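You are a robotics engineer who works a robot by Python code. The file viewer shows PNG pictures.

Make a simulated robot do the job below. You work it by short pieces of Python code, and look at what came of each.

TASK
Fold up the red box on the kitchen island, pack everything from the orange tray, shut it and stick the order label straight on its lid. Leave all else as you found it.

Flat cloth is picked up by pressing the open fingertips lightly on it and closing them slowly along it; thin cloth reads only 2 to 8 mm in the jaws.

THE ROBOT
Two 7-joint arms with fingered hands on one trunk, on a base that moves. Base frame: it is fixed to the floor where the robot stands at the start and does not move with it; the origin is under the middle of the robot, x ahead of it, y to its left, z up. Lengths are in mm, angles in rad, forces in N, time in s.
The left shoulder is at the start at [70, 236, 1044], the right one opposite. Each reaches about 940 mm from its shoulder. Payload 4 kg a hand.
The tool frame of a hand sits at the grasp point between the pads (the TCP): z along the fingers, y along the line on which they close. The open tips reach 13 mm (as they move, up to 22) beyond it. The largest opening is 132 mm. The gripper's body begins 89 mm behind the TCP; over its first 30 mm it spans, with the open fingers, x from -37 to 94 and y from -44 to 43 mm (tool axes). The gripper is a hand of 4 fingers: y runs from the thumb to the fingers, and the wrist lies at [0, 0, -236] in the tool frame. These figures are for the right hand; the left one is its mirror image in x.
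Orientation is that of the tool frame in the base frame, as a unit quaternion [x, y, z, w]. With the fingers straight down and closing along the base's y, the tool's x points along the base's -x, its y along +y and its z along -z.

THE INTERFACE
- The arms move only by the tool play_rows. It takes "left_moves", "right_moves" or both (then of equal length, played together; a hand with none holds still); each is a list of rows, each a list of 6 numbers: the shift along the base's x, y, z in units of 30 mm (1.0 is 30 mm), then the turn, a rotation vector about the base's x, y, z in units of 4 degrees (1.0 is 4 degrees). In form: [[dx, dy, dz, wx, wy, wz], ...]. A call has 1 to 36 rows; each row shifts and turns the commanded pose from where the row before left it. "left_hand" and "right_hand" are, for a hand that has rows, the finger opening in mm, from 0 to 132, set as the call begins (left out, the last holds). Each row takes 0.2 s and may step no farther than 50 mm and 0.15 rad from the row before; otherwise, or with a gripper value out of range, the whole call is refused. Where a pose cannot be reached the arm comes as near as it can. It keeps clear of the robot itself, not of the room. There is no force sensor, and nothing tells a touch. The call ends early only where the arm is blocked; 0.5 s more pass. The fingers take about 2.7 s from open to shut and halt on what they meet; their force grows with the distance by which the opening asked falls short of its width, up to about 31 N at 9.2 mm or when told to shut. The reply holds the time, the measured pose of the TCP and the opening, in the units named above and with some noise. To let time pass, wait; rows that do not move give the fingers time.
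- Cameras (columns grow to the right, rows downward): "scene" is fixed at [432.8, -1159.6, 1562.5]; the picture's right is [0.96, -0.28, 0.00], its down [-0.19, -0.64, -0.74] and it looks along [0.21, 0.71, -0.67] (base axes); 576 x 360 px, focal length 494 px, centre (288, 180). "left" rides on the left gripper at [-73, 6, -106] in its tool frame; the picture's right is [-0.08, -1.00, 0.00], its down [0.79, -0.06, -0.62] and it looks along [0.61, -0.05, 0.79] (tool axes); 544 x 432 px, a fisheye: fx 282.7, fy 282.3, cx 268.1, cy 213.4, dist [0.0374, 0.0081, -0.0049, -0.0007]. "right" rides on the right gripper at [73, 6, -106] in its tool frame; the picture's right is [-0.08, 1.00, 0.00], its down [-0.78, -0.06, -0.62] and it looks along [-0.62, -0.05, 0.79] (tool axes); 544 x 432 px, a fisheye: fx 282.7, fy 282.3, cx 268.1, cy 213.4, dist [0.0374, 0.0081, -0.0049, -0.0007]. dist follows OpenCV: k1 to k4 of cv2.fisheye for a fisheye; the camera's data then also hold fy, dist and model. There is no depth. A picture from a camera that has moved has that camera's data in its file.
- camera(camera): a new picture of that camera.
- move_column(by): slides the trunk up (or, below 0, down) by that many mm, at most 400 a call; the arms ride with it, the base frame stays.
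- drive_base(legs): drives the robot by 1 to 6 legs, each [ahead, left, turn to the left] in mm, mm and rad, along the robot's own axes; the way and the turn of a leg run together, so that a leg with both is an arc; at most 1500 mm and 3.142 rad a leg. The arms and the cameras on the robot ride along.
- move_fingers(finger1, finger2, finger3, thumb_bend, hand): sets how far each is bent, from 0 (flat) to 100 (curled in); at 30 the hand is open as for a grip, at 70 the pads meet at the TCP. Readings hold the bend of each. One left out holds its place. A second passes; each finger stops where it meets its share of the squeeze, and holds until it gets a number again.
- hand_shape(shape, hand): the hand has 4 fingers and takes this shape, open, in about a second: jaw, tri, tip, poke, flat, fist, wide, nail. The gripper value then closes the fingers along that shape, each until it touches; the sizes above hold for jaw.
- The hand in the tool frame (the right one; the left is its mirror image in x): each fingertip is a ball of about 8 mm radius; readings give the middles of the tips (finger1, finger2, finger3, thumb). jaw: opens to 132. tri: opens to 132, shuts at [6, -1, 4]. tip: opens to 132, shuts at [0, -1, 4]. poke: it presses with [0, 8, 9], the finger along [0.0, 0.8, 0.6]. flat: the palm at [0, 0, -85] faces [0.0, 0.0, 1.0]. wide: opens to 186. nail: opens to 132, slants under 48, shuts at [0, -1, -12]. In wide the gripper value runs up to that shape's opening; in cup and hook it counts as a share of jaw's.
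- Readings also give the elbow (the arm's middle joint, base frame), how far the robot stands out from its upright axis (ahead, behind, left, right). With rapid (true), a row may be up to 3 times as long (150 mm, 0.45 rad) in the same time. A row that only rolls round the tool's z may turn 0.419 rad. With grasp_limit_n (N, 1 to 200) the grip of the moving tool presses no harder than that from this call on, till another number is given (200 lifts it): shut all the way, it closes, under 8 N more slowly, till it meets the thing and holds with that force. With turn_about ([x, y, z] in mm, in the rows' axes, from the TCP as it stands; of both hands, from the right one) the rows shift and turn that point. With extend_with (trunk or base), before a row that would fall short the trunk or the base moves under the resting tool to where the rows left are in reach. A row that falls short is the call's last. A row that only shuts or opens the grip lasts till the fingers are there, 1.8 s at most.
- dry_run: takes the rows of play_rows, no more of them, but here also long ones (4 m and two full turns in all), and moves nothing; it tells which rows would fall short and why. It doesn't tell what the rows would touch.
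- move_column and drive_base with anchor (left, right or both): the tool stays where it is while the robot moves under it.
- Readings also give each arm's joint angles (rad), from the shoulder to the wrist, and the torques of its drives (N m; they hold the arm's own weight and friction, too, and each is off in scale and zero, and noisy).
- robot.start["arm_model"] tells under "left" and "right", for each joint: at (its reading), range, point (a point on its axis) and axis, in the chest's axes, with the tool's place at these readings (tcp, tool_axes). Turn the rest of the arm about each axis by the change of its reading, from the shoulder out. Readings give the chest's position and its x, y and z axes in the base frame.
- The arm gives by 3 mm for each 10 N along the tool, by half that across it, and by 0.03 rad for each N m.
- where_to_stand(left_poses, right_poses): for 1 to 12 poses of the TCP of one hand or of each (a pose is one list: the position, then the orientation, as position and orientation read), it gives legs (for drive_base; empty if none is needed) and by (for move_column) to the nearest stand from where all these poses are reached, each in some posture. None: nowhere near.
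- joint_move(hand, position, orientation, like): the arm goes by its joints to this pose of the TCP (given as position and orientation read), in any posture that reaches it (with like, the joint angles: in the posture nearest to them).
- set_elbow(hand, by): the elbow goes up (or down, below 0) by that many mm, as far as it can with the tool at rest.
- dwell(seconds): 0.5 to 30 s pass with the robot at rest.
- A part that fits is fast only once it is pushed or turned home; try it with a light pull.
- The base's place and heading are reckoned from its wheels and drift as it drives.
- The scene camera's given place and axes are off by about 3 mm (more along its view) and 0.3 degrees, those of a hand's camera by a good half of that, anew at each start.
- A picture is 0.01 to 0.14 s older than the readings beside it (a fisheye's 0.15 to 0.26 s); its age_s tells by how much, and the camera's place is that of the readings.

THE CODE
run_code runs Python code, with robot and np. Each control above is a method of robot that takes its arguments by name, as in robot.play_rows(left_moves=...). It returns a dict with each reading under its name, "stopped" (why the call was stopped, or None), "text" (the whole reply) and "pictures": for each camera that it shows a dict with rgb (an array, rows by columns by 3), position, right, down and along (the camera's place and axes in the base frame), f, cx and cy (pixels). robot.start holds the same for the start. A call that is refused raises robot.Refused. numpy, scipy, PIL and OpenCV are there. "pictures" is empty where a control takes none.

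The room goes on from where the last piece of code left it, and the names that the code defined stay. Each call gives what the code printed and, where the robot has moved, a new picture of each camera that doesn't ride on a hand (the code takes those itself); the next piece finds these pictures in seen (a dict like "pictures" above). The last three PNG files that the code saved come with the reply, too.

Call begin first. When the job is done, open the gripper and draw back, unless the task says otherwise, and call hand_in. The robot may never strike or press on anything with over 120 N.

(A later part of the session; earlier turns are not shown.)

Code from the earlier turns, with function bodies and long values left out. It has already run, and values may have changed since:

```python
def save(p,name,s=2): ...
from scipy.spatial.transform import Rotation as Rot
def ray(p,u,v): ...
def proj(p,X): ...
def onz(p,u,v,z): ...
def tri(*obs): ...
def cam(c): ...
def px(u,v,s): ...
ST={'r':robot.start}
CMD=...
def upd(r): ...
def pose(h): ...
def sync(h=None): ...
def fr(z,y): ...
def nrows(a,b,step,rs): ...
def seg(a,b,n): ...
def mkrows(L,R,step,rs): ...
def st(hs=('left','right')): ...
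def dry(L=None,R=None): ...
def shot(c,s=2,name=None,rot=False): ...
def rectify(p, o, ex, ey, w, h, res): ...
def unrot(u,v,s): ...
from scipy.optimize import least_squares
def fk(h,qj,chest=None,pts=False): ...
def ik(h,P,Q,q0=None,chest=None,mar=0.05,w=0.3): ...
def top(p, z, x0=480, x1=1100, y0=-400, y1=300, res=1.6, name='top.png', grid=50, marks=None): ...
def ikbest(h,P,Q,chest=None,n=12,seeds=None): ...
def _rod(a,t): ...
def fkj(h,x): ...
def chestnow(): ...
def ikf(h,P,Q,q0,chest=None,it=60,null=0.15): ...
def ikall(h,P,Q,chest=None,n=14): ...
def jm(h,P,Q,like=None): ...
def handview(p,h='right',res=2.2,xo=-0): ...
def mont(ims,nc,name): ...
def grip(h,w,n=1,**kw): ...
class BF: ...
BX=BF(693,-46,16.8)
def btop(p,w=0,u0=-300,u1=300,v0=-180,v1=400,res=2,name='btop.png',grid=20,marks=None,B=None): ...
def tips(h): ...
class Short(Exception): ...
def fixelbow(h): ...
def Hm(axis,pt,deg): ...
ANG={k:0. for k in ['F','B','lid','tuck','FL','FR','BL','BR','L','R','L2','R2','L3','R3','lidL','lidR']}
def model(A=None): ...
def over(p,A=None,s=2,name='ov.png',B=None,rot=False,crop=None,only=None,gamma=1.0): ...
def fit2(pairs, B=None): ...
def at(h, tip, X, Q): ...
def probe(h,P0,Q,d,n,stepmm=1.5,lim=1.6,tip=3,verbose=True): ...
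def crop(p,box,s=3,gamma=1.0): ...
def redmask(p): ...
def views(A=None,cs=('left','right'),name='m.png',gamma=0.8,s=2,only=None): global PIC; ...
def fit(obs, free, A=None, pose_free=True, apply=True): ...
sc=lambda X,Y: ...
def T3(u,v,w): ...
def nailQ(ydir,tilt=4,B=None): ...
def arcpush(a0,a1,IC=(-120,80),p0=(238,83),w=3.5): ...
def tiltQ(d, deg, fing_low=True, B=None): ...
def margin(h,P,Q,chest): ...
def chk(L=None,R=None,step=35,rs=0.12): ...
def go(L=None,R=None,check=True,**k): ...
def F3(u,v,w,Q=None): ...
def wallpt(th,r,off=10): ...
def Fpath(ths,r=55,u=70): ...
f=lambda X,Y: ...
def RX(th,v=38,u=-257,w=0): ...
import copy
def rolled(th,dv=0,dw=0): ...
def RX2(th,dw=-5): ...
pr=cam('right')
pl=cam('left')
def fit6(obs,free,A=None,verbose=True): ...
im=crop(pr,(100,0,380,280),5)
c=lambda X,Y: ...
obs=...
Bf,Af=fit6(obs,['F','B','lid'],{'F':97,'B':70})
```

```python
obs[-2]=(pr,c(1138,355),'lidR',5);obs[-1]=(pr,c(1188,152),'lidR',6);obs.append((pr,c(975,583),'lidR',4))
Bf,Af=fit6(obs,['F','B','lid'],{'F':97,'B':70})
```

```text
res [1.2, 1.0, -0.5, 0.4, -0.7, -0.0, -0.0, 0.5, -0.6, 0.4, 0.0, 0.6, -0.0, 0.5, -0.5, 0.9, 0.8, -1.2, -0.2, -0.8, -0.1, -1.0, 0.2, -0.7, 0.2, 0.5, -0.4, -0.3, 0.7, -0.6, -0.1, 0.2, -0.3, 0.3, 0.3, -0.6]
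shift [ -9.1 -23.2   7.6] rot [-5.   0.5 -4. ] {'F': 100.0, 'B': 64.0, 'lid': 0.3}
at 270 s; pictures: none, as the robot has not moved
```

```python
Bn=BF(*Bf.o[:2],BX.deg-4.0,862.)
Pn,Qn=CMD['left']
rel_p=Bn.inv(Pn);rel_q=Rot.from_matrix(Bn.M).inv()*Qn;print(rel_p)
def RX3(th,dw=0):
    Rm=Rot.from_rotvec(-BX.u*np.radians(th));c=BX.P(0,79,0)
    return (c+Rm.apply(BX.P(*rel_p)-c)+[0,0,dw]+BX.D(-258-rel_p[0],0,0),Rm*Rot.from_matrix(BX.M)*rel_q)
go(L=[RX3(a,dw=2) for a in (10,30,50,70,90,110,130,140,148)],rs=0.07)
print(ST['r']['left_grip_width'],ST['r']['left_fingertips'],ST['r']['left_joint torques'])
pr=shot('right',2,'a')
upd(robot.dwell(seconds=2))
go(L=[RX3(a,dw=3) for a in (130,110,90,70,50,30,15,5)]+[RX3(-2,dw=1)],rs=0.08)
pr=cam('right');crop(pr,(100,0,380,280),5).save('c.png')
```

```text
[-252.5   43.7   -2. ]
left pos [748.  239.  886.8] err [3.9 0.4 2.4] rerr [-0.5 -0.5  0.1] z [-0.14, -0.99, -0.03] y [-0.54, 0.05, 0.84] w 0.1 jaw q [1.4, 0.57, -1.84, 0.63, -1.0, 1.74, -0.35]
0.1 [[-23.4, 0.9, 2.9], [-0.2, 3.8, 4.0], [22.9, 5.7, 6.5], [-0.6, -10.3, 2.7]] [18.98, 1.99, 1.72, -1.17, -0.36, -0.82, 0.5]
left pos [681.6 243.4 860.1] err [ 1.3 -0.8  0.3] rerr [-0. -0. -0.] z [-0.02, -1.0, 0.0] y [0.04, -0.0, -1.0] w 0.1 jaw q [1.09, 1.03, -1.55, 1.33, -0.07, 1.29, -2.14]
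at 289 s; pictures: scene, a.png, c.png
```

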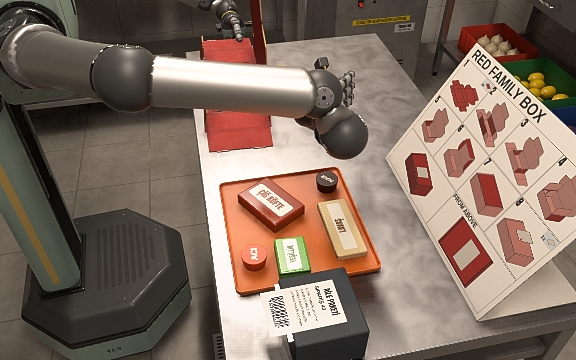

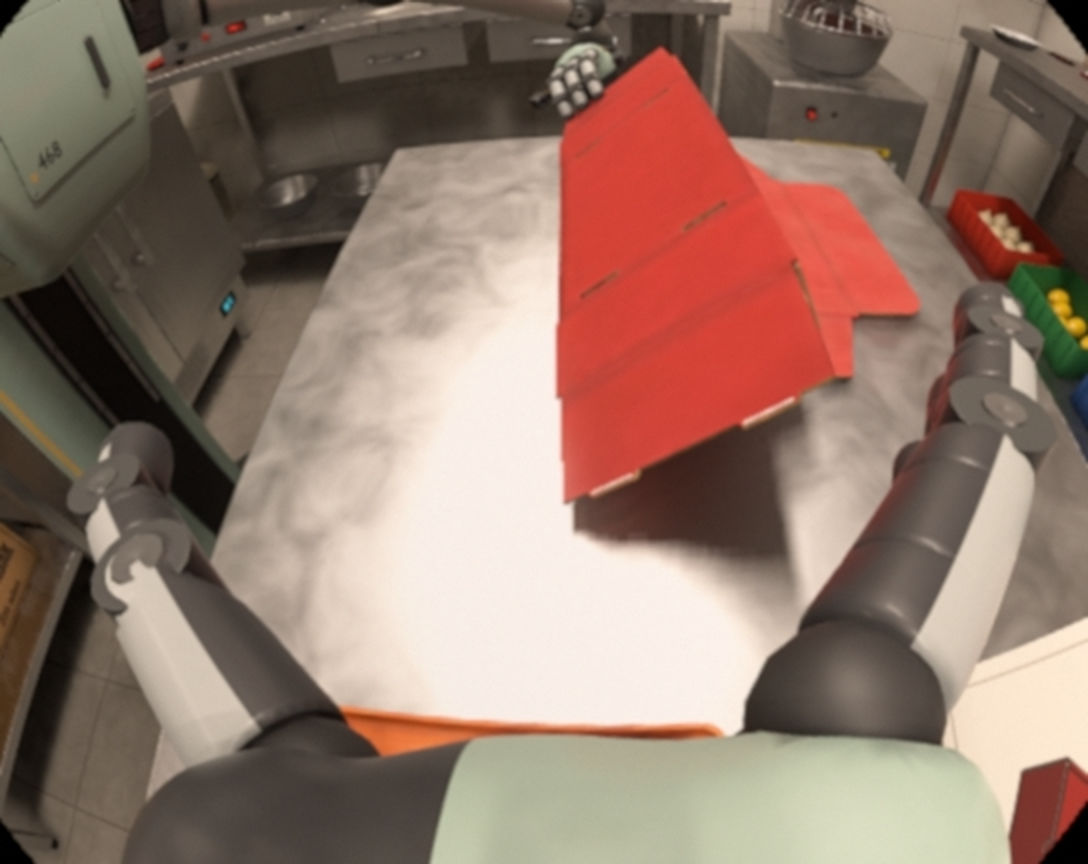

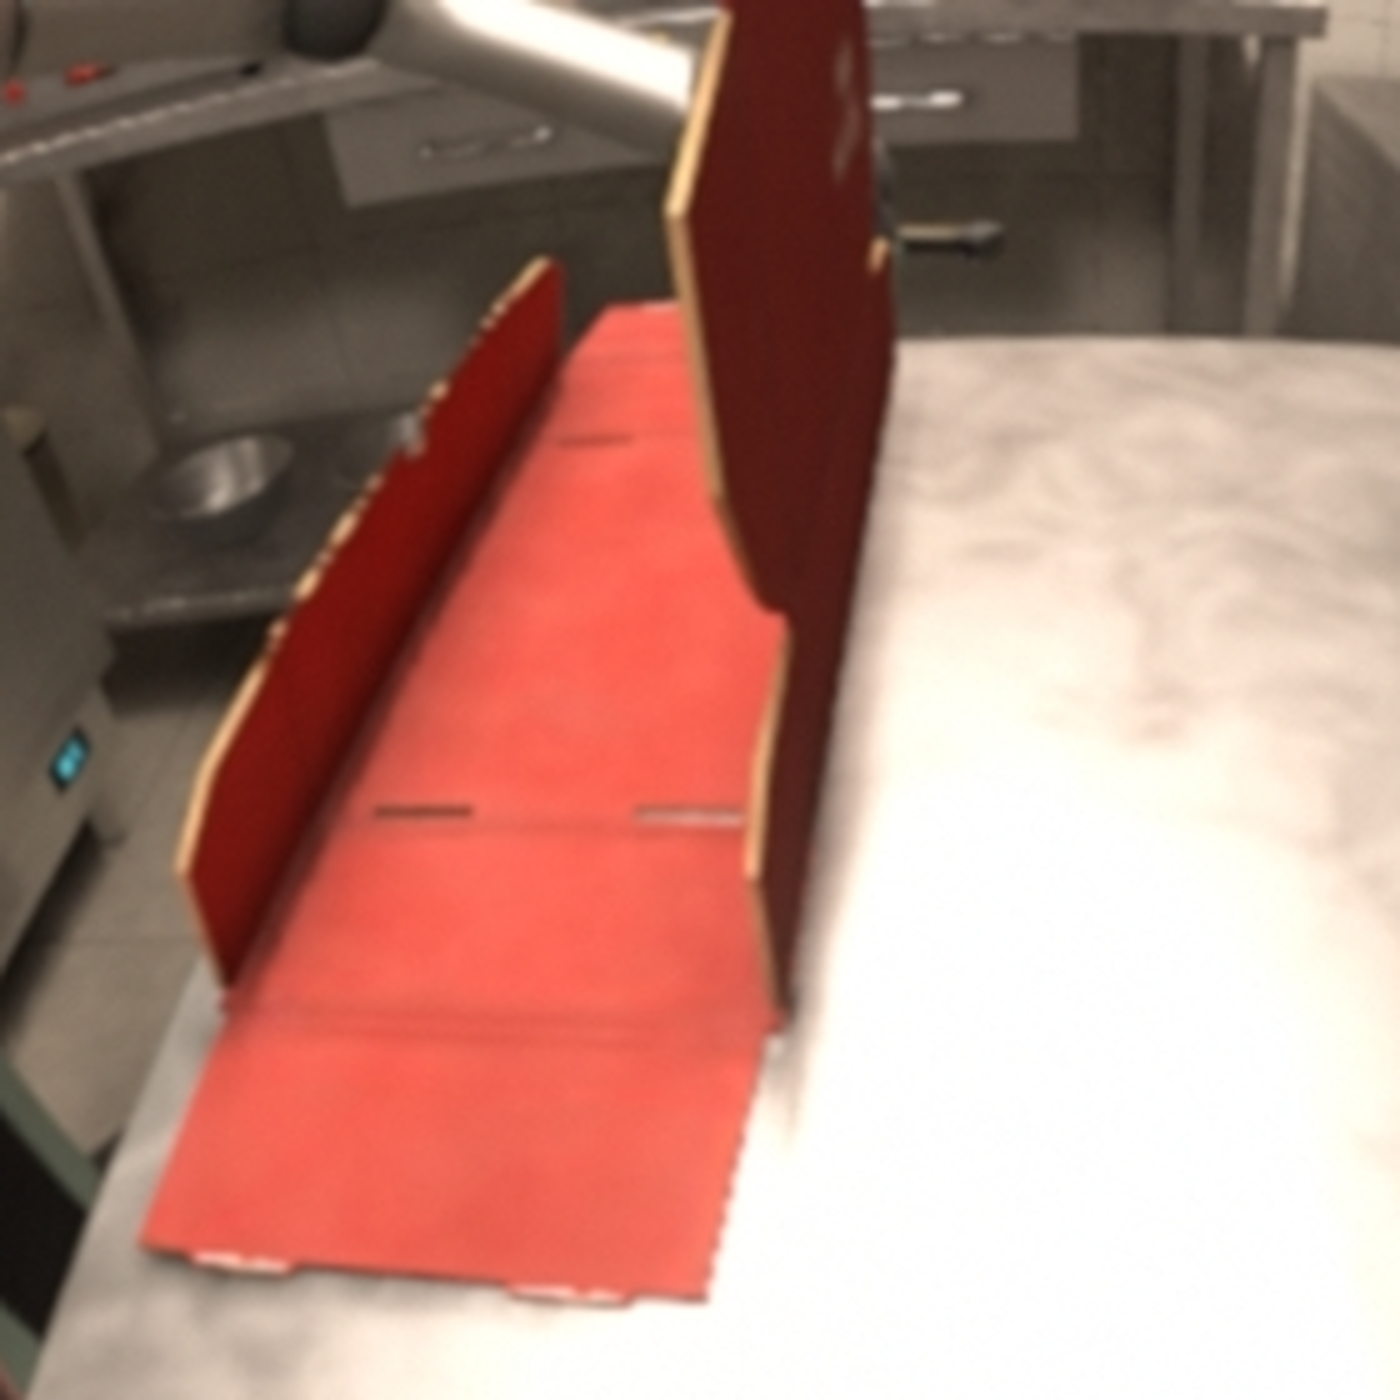

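```python
obs=[(pr,c(141,1247),'R3',1),(pr,c(707,1300),'R3',2),(pr,c(374,811),'slotR1',(0,1)),(pr,c(473,812),'slotR1',(2,3)),(pr,c(637,814),'slotR0',(0,1)),
(pr,c(595,441),'slotL1',(0,1,2,3)),(pr,c(607,307),'L3',1),
(pr,c(184,873),'FR',2),(pr,c(208,765),'FR',3),(pr,c(558,262),'FL',2),(pr,c(753,877),'BR',2),(pr,c(787,622),'B',2),(pr,c(677,213),'lidR',5),(pr,c(725,10),'lidR',6),(pr,c(714,495),'lidR',4)]
Bf,Af=fit6(obs,['F','B','lid'],{'F':97,'B':90})
_=over(pr,Af,B=Bf)
```

```text
res [0.7, 0.5, -0.2, 0.9, -0.0, 0.3, -0.3, 0.1, -0.3, 0.1, -0.4, 0.4, 0.3, -0.7, -0.2, -1.3, 0.2, 0.6, 0.2, -0.2, -0.2, -0.7, -0.0, -0.2, -0.2, -0.0, 0.1, 0.9, 0.4, -0.8]
shift [-6.7 -8.4  3.6] rot [-1.8  0.7 -1.9] {'F': 100.0, 'B': 91.2, 'lid': 0.1}
at 289 s; pictures: ov.png
```

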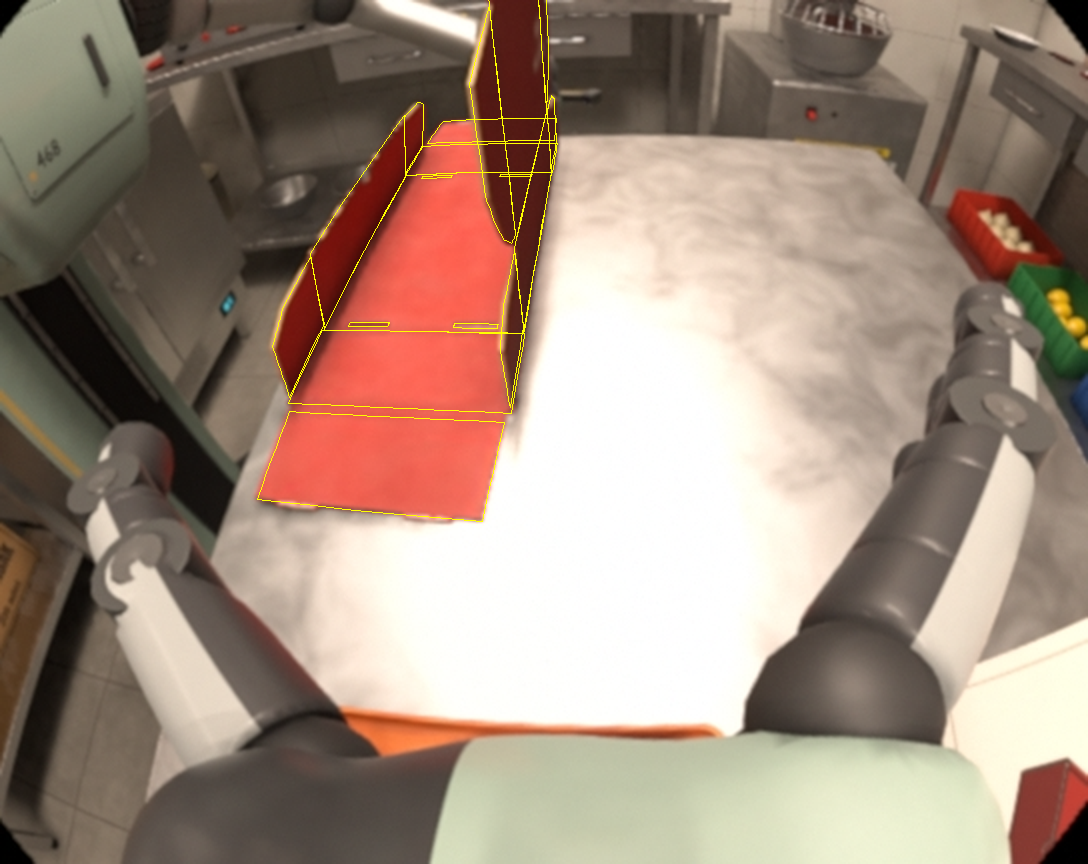

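```python
grip('left',60,6)
go(L=(CMD['left'][0]+BX.D(-70,0,0),None),quiet=True)
go(L=(CMD['left'][0]+[-20,0,130],None),R=([600,-360,1040],None),quiet=True)
r=upd(robot.move_column(by=100)); sync()
BX.set(*Bf.o[:2],BX.deg-1.9);ANG.update(F=100,B=91)
QHL=BX.Q((0,0,-1),(1,0,0))
for m,x,el in ikall('left',BX.P(-150,-40,200),QHL)[:2]:print(round(m,2),np.round(x,2).tolist())
st()
```

```text
0.36 [2.39, 0.41, -2.12, 1.99, -1.11, 0.61, 1.38]
left pos [ 668.8  314.8 1087.6] err [0. 0. 0.] rerr [0. 0. 0.] z [-0.02, -1.0, 0.0] y [0.03, -0.0, -1.0] w 60.0 jaw q [1.26, 1.24, -1.47, 1.45, -0.18, 1.38, -2.0]
right pos [ 603.4 -357.9 1138.7] err [0. 0. 0.] rerr [0. 0. 0.] z [0.0, 0.97, -0.24] y [1.0, -0.0, -0.0] w 185.4 wide q [2.4, 1.23, -2.58, 1.32, -1.14, 1.62, 1.84]
at 297 s; pictures: scene
```

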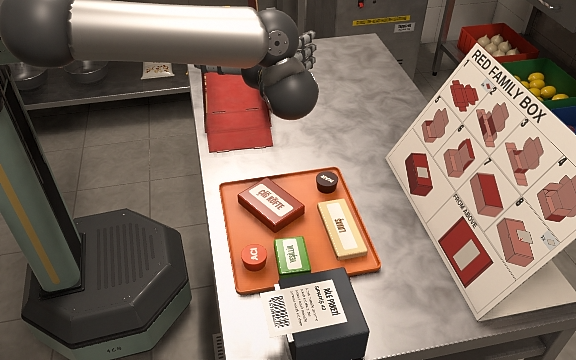

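```python
def nice(h,thr=15):
    P,Q=CMD[h]; x,e,m,el=ikf(h,P,Q,ST['r'][h+'_joint angles'],it=40)
    dz=el[2]-ST['r'][h+'_elbow'][2]
    if abs(dz)>thr and e<2:
        upd(robot.set_elbow(hand=h,by=float(dz))); print('elbow',h,round(dz),np.round(ST['r'][h+'_joint angles'],2).tolist())
nice('right')
go(R=([560,-330,1060],BX.Q((-0.6,0,-1),(0,1,0))))
nice('right')
go(L=[([600,320,1060],BX.Q((0.5,0,-1),(-1,0,-1))),([560,300,1050],BX.Q((0.2,0,-1),(0,-1,0)))])
nice('left')
go(L=[(BX.P(-200,-50,170),QHL)],lh=132)
nice('left')
views(cs=('left','right'))
```

```text
right pos [ 558.3 -330.2 1061.2] err [-1.7 -0.2  1.2] rerr [-0.1 -0.6  0.1] z [0.07, 0.51, -0.86] y [0.99, -0.12, 0.01] w 185.4 wide q [2.57, 1.43, -2.29, 1.9, -1.44, 0.64, 2.24]
left pos [ 558.7  298.1 1052.9] err [-1.3 -1.9  2.9] rerr [ 0.4  0.1 -0.1] z [-0.03, -0.19, -0.98] y [-0.99, 0.12, 0.0] w 59.7 jaw q [2.38, 1.0, -2.12, 2.1, -1.33, 0.55, -0.61]
left pos [ 578.8  202.8 1033.7] err [-1.9 -0.1  1.7] rerr [ 0.1  0.1 -0.1] z [-0.0, 0.0, -1.0] y [-0.12, -0.99, -0.0] w 131.5 jaw q [2.29, 0.6, -2.07, 2.07, -1.24, 0.48, 1.28]
elbow left 16 [2.37, 0.55, -2.19, 2.08, -1.12, 0.51, 1.31]
at 309 s; pictures: scene, ov_left.png, ov_right.png
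```

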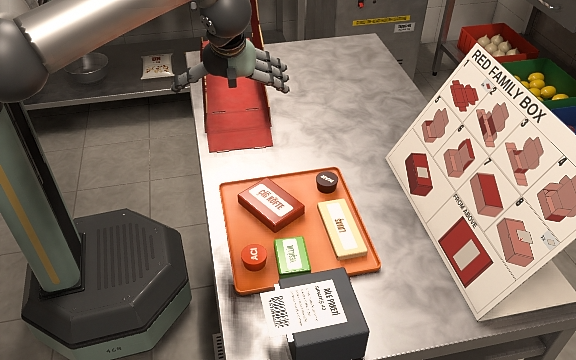

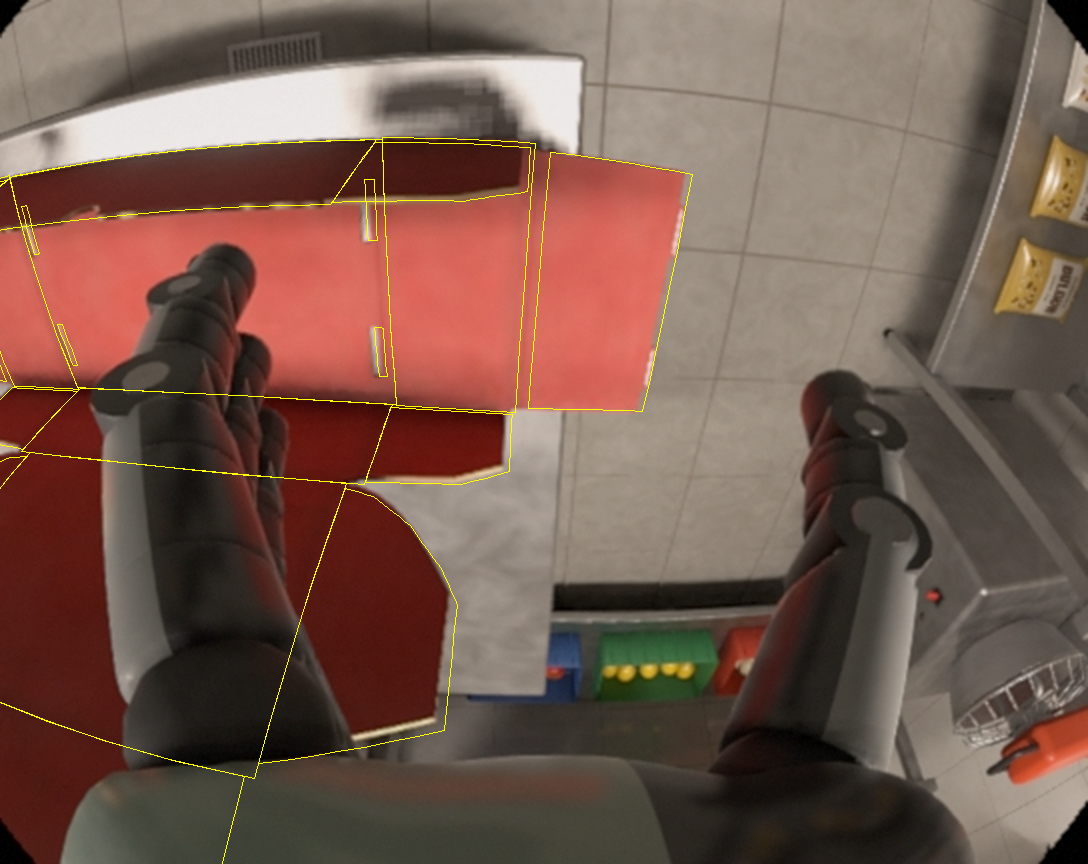

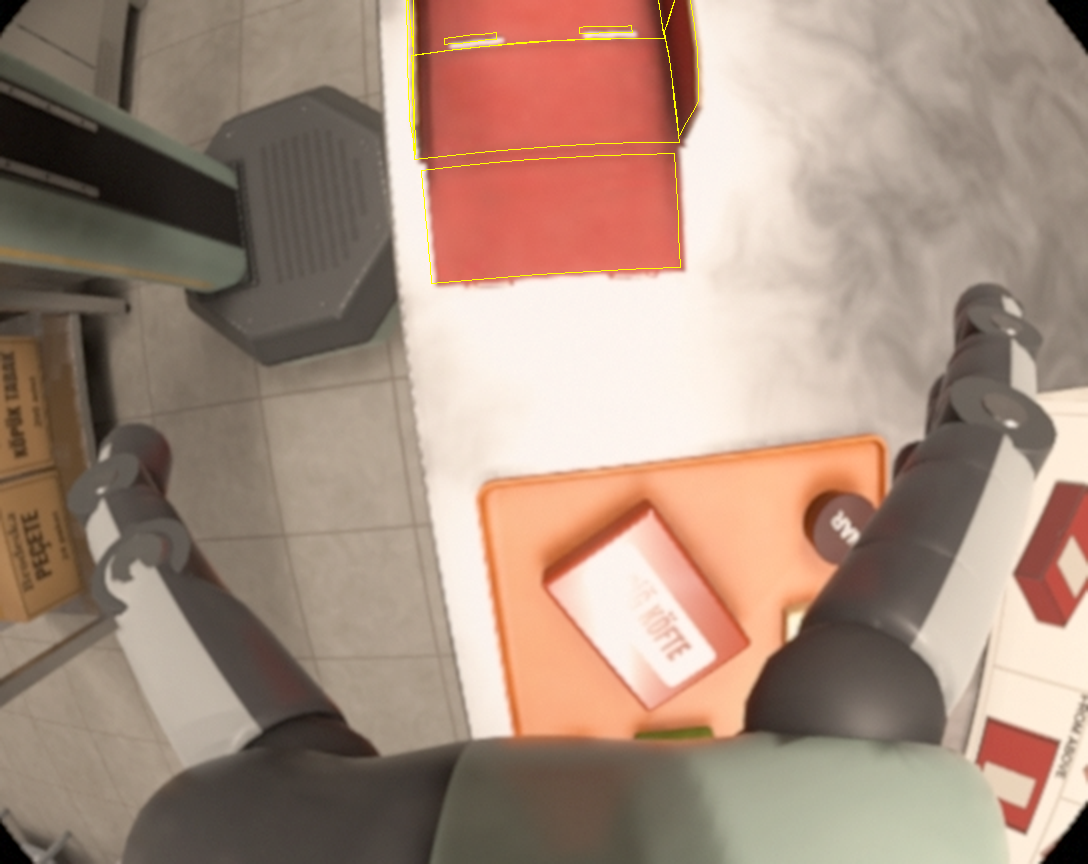

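```python
BX.set(*BX.P(3.5,0.5)[:2],BX.deg)
QHL=BX.Q((0,0,-1),(1,0,0))
upd(robot.hand_shape(shape='jaw',hand='right'))
go(L=[(BX.P(-45,0,130),QHL),(BX.P(-45,5,40),QHL)],lh=100,quiet=True)
go(L=(BX.P(-45,5,8),QHL),step=10)
QR=BX.Q((0,0,-1),(0,-1,0))
go(R=[(BX.P(260,-60,170),BX.Q((0,0,-1),(1,0.01,0))),(BX.P(150,-100,130),QR)] if False else [(BX.P(280,-60,170),BX.Q((0,0,-1),(-1,0,0))),(BX.P(170,-105,130),QR)],rh=100)
nice('right')
TH=np.array(ST['r']['right_fingertips'][3]);print(TH)
def pull(th,r=55,u=80):
    a=np.radians(th);return (at('right',TH,BX.P(u,-79-r*np.cos(a)+8.5*np.sin(a),r*np.sin(a)+8.5*np.cos(a)),QR),QR)
go(R=[(at('right',TH,BX.P(80,-50,100),QR),QR),(at('right',TH,BX.P(80,-50,54),QR),QR)],step=20)
go(R=[pull(a) for a in (100,85,70,58)],step=8)
print(BX.inv(tips('right'))[3],ST['r']['right_joint torques'])
RA=cam('right')
go(R=[pull(a) for a in (75,90,105,112)],step=8)
RB=cam('right')
over(RA,{'F':58},name='a.png');_=over(RB,{'F':90},name='b.png')
```

```text
left pos [614.1  37.8 877.2] err [-2.6 -1.1  7.2] rerr [-0.3  0.   0. ] z [-0.0, -0.01, -1.0] y [-0.12, -0.99, 0.01] w 99.9 jaw q [1.95, 0.07, -2.18, 1.7, -0.94, 0.3, 1.49]
right pos [ 480.9 -161.3  990.7] err [-0.8 -0.  -1.3] rerr [0.  0.3 0.3] z [-0.01, 0.0, -1.0] y [-0.99, 0.12, 0.01] w 99.8 jaw q [2.4, 0.75, -2.19, 2.46, -1.12, 0.35, 0.15]
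elbow right -15 [2.36, 0.78, -2.14, 2.46, -1.16, 0.36, 0.15]
[ -0.5 -59.6   4.6]
right pos [486.7 -71.6 920.4] err [-1.2  0.3 -0.2] rerr [-0.1  0.2  0.1] z [-0.0, -0.0, -1.0] y [-0.99, 0.12, 0.0] w 99.8 jaw q [2.1, 0.45, -2.1, 2.34, -1.05, 0.16, 0.36]
right pos [436.  -64.8 917.9] err [-1.3  1.   0.2] rerr [0.  0.2 0.1] z [-0.0, 0.0, -1.0] y [-0.99, 0.12, 0.0] w 100.1 jaw q [2.09, 0.4, -2.06, 2.48, -1.03, 0.09, 0.54]
[  80.  -101.2   52. ] [13.74, -1.39, 7.19, -0.42, 0.35, 0.47, -0.04]
right pos [486.8 -71.3 914.1] err [-0.6  0.5 -0.3] rerr [0.  0.3 0.1] z [-0.01, 0.0, -1.0] y [-0.99, 0.12, 0.01] w 99.5 jaw q [2.09, 0.44, -2.11, 2.34, -1.04, 0.14, 0.36]
at 327 s; pictures: scene, a.png, b.png
```

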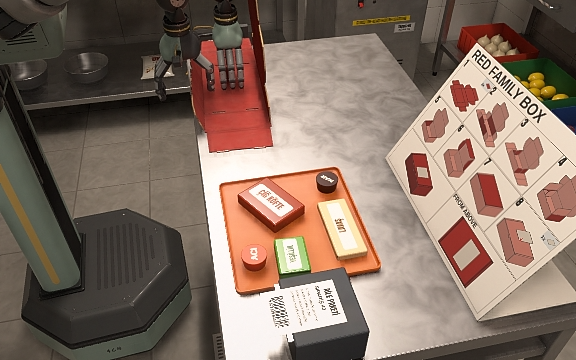

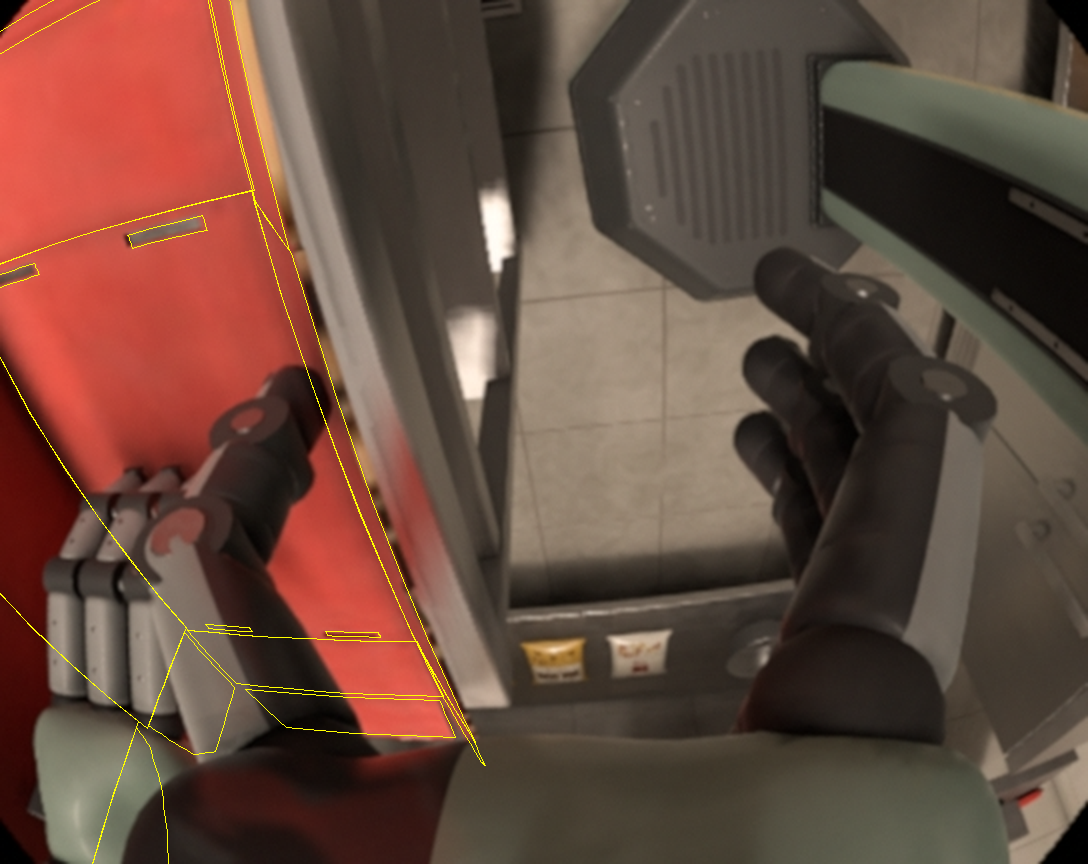

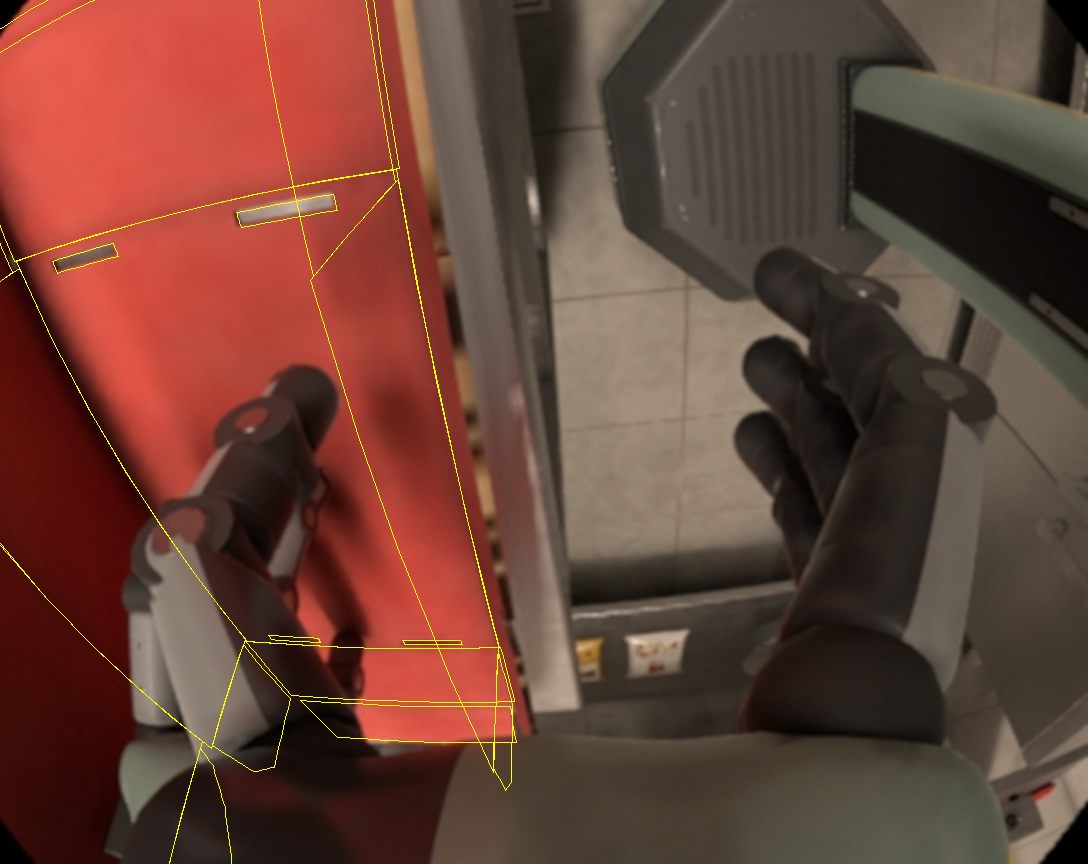

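```python
go(L=[(BX.P(-45,5,25),QHL),(BX.P(-45,14,25),QHL)],quiet=True)
go(L=(BX.P(-45,14,8),QHL),step=10,quiet=True)
go(R=(BX.P(80,-100,56),QR),rh=55,quiet=True);grip('right',55,4)
FT=np.array(ST['r']['right_fingertips'][1]);print(FT)
def Fp(ths,r=55,u=80): return [(at('right',FT,BX.P(u,-79+wallpt(th,r)[0],wallpt(th,r)[1]),QR),QR) for th in ths]
go(R=Fp([70,85,100,115,126]),step=8)
print(BX.inv(tips('right'))[1]);upd(robot.dwell(seconds=1))
RA=cam('right')
go(R=Fp([110,95,80,72]),step=8)
RB=cam('right')
over(RA,{'F':124},name='a.png');_=over(RB,{'F':90},name='b.png')
```

```text
[ 0.2 35.3  5.3]
right pos [576.3 -81.  916.9] err [-1.1  1.  -0.8] rerr [0.1 0.4 0.1] z [-0.01, 0.0, -1.0] y [-0.99, 0.12, 0.01] w 56.6 jaw q [2.08, 0.44, -2.17, 2.05, -1.04, 0.24, 0.09]
[ 78.8 -57.3  49.2]
right pos [524.5 -74.7 917.2] err [-2.6  1.2  0.7] rerr [0.1 0.2 0.1] z [-0.0, 0.0, -1.0] y [-0.99, 0.12, 0.0] w 55.4 jaw q [2.09, 0.45, -2.14, 2.22, -1.04, 0.18, 0.23]
at 337 s; pictures: scene, a.png, b.png
```

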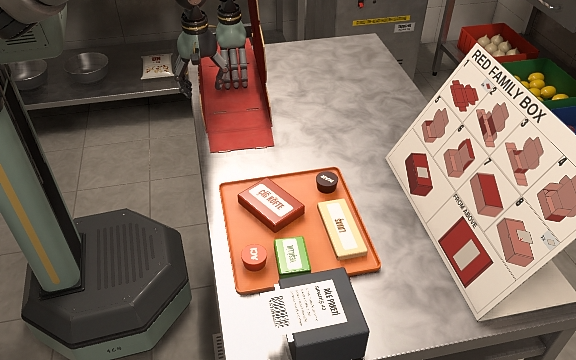

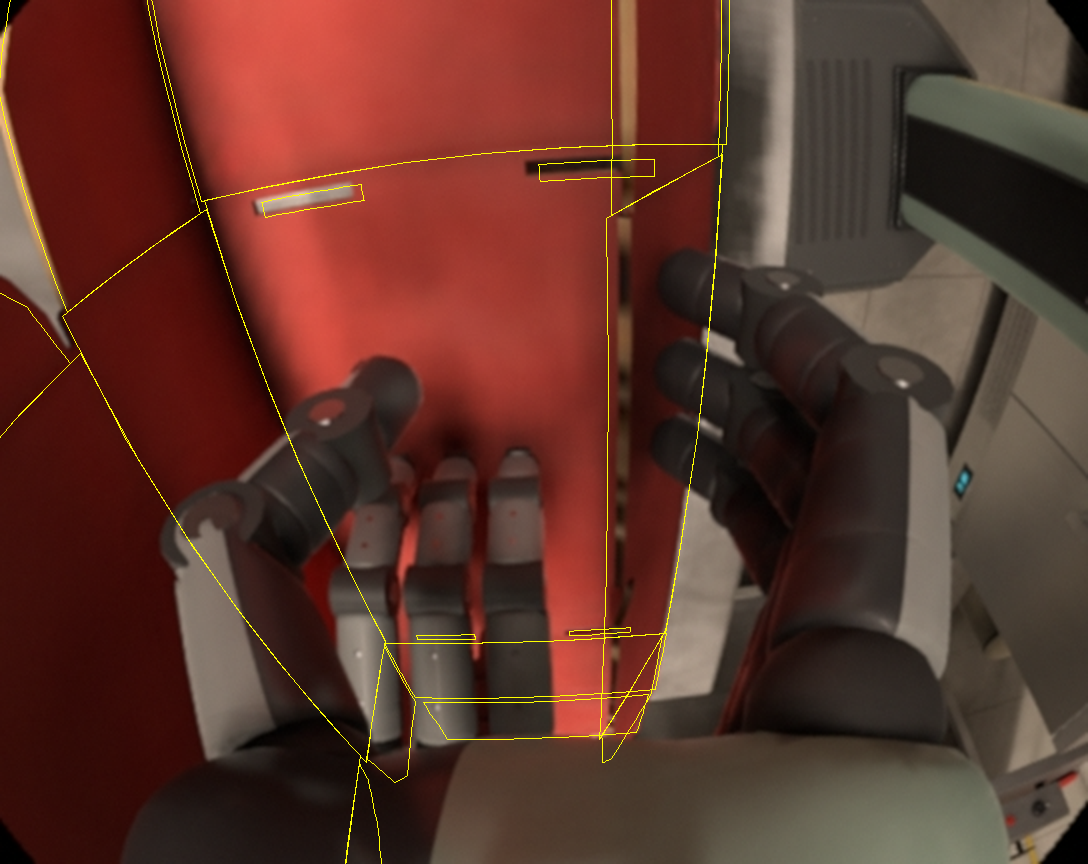

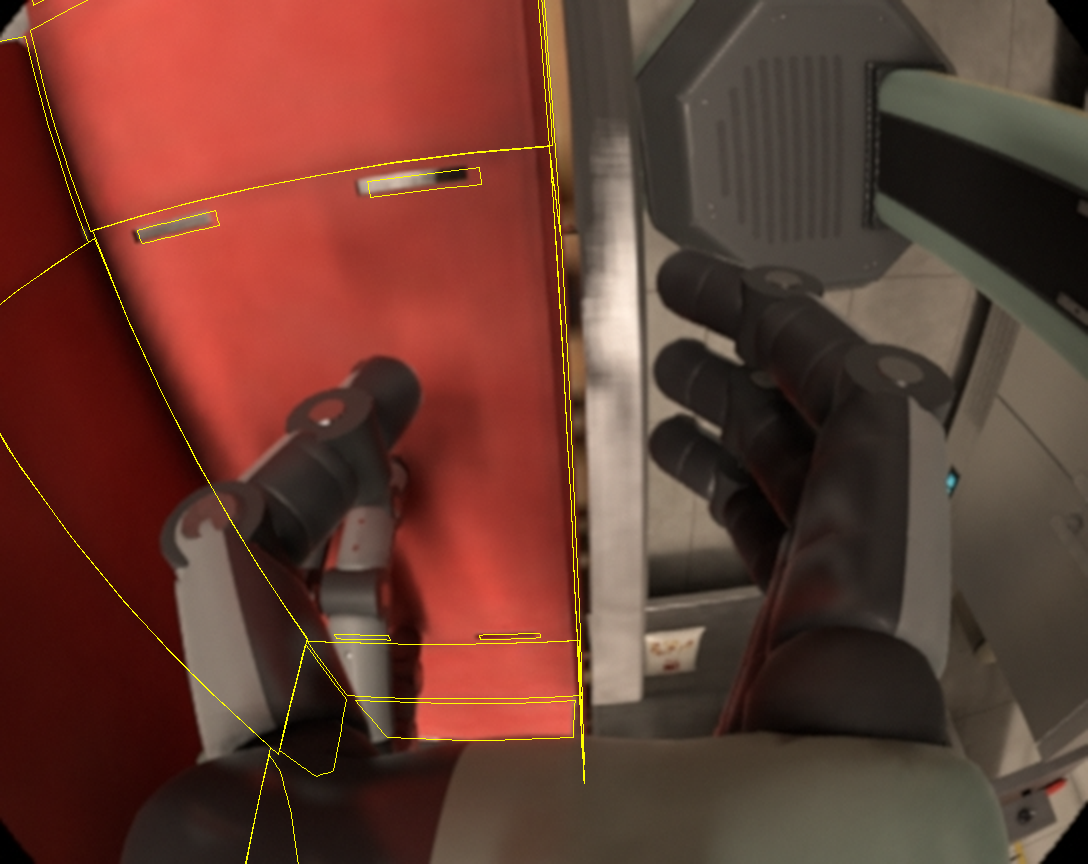

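```python
fit([(RB,px(412,182,2),'slotR1',(0,1,2,3)),(RB,px(175,229,2),'slotR0',(0,1,2,3)),(RB,px(508,637,2),'slotL1',(0,1,2,3)),(RB,px(568,232,2),'F',2)],['F'],{'F':87})
ANG['F']=87
go(R=[(CMD['right'][0]+[10,0,85],None),(BX.P(260,-70,150),QR)],quiet=True)
def sideQ(s,tilt,yaw=0,yv=1):
    # hand on side s (+1 right), pointing inward, tilt from straight down, fingers to the back
    a=np.radians(tilt);Q=BX.Q((-s*np.sin(a),0,-np.cos(a)),(0,yv,0))
    return Rot.from_rotvec([0,0,np.radians(yaw)])*Q
go(R=[(BX.P(290,-40,150),BX.Q((0,0,-1),(-1,0,0))),(BX.P(290,-10,140),sideQ(1,35))],quiet=True)
upd(robot.hand_shape(shape='wide',hand='right'))
nice('right')
go(R=[(BX.P(270,0,110),sideQ(1,60)),(BX.P(215,0,40),sideQ(1,65))])
nice('right')
views(cs=('right','scene'))
```

```text
res [1.2, -0.4, -2.2, 0.3, 0.5, -0.5, 0.0, 0.4]
pose [607.9  -5.7  -6.4] {'F': np.float64(86.9)}
right pos [ 581.3 -220.2  901.9] err [-2.7 -0.9 -0.1] rerr [-0.2 -0.3 -0.2] z [0.11, 0.9, -0.42] y [0.99, -0.11, 0.01] w 185.7 wide q [1.74, 1.38, -2.28, 1.82, -0.3, 0.83, 2.38]
elbow right -28 [1.37, 1.42, -1.83, 1.82, -0.45, 0.82, 2.32]
at 350 s; pictures: scene, ov_right.png, ov_scene.png
```

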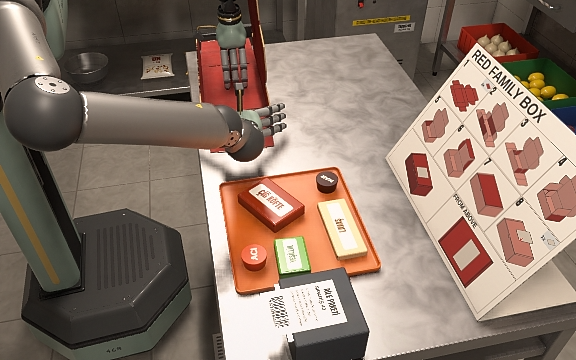

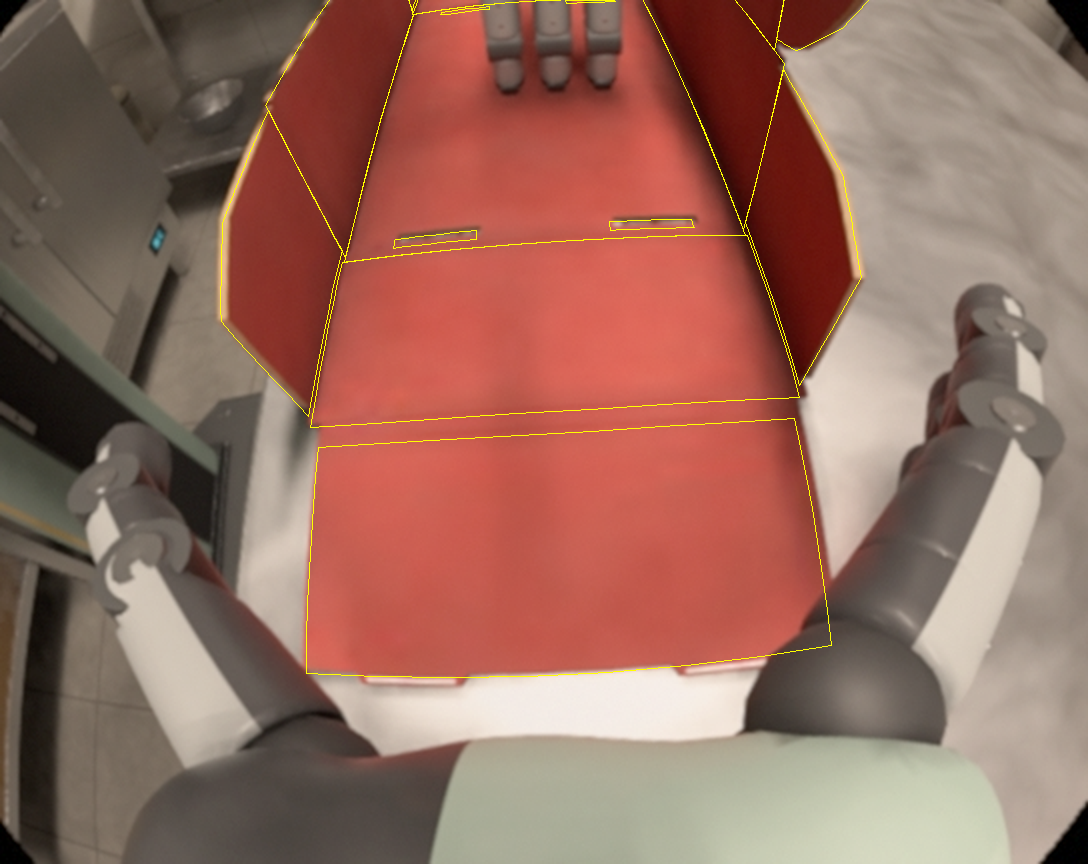

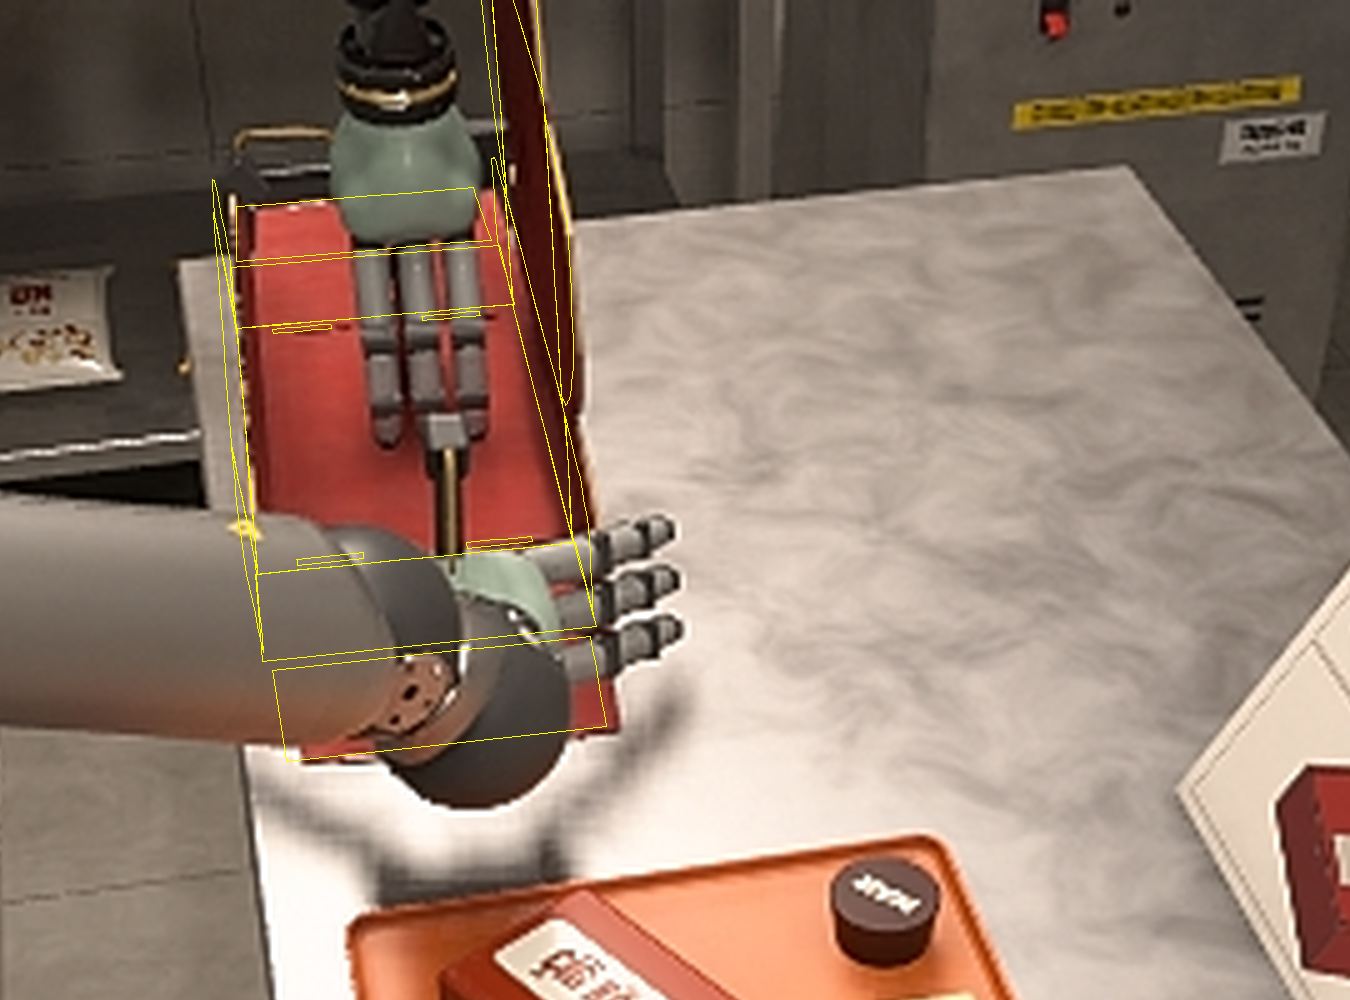

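```python
def ears1(s):
    h='right' if s>0 else 'left';K=h[0].upper();Q=sideQ(s,70)
    for o,w_,wd in [(52,34,186),(54,36,150),(56,38,120),(54,39,90),(45,39,62),(30,39,46),(14,39,40)]:
        go(**{K:(BX.P(s*(121.5+o),0,w_),Q)},step=4,quiet=True,**{h[0]+'h':wd});grip(h,wd,2)
        print(o,wd,ST['r'][h+'_grip_width'],BX.inv(tips(h))[[1,3]].tolist().__repr__()[:0],np.round(BX.inv(tips(h))[[0,1,3]]).tolist())
ears1(1)
views({'FR':88,'BR':88},cs=('right',))
```

```text
52 186 185.7  [[178.0, 100.0, 62.0], [186.0, 100.0, 40.0], [189.0, -104.0, 40.0]]
54 150 158.0  [[168.0, 84.0, 60.0], [176.0, 86.0, 39.0], [176.0, -84.0, 38.0]]
56 120 152.5  [[170.0, 84.0, 61.0], [178.0, 86.0, 40.0], [177.0, -83.0, 38.0]]
54 90 152.5  [[168.0, 80.0, 62.0], [177.0, 82.0, 41.0], [176.0, -81.0, 39.0]]
45 62 152.5  [[158.0, 81.0, 61.0], [167.0, 83.0, 40.0], [165.0, -81.0, 38.0]]
30 46 152.5  [[144.0, 80.0, 62.0], [153.0, 81.0, 40.0], [152.0, -82.0, 38.0]]
14 40 151.7  [[132.0, 82.0, 62.0], [142.0, 85.0, 41.0], [137.0, -81.0, 38.0]]
at 364 s; pictures: scene, ov_right.png
```

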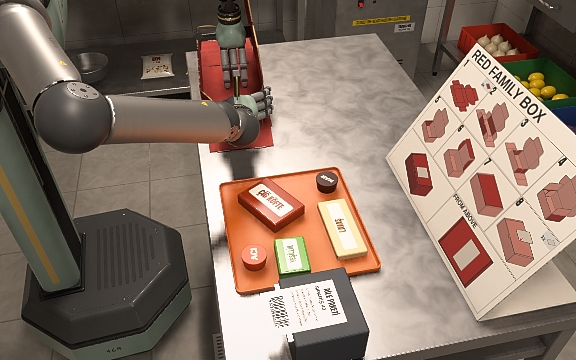

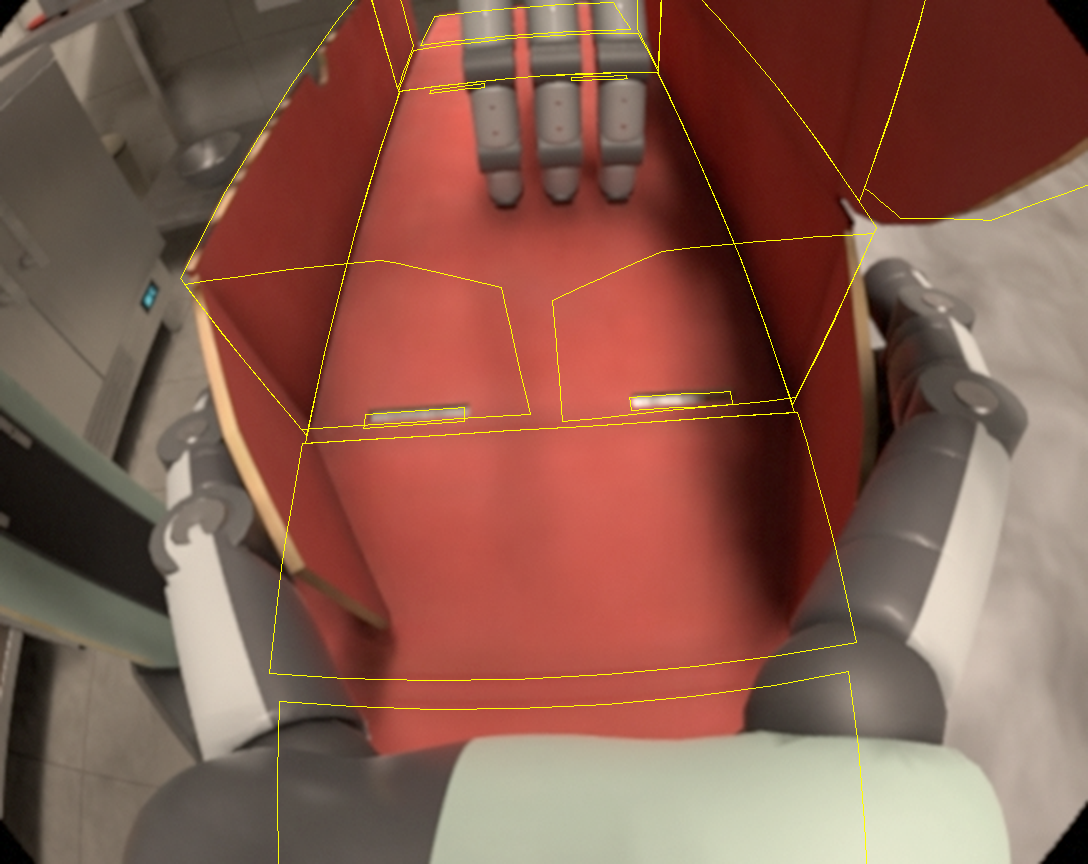

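```python
Q=sideQ(1,70)
go(R=(BX.P(121.5+56,0,38),Q),step=8,quiet=True)
print(ST['r']['right_bend'])
def bend(h,f,t=None):
    t=f if t is None else t
    f=[f]*3 if np.isscalar(f) else f
    r=upd(robot.move_fingers(hand=h,finger1=f[0],finger2=f[1],finger3=f[2],thumb_bend=t)); return r
for b in (33,42):
    r=bend('right',b);print(r['right_bend'],r['right_grip_width'],r['right_fingertips'])
views({'FR':45,'BR':45},cs=('right',))
```

```text
[25.0, 25.0, 25.0, 27.0]
[34.0, 34.0, 34.0, 34.0] 126.4 [[23.3, 66.2, 5.8], [-0.5, 67.5, 6.5], [-22.6, 66.9, 4.5], [-0.3, -71.7, 1.9]]
[40.0, 41.0, 40.0, 36.0] 109.9 [[23.4, 56.9, 5.9], [0.2, 55.3, 4.5], [-23.1, 58.4, 6.0], [-0.1, -64.7, 4.5]]
at 368 s; pictures: scene, ov_right.png
```

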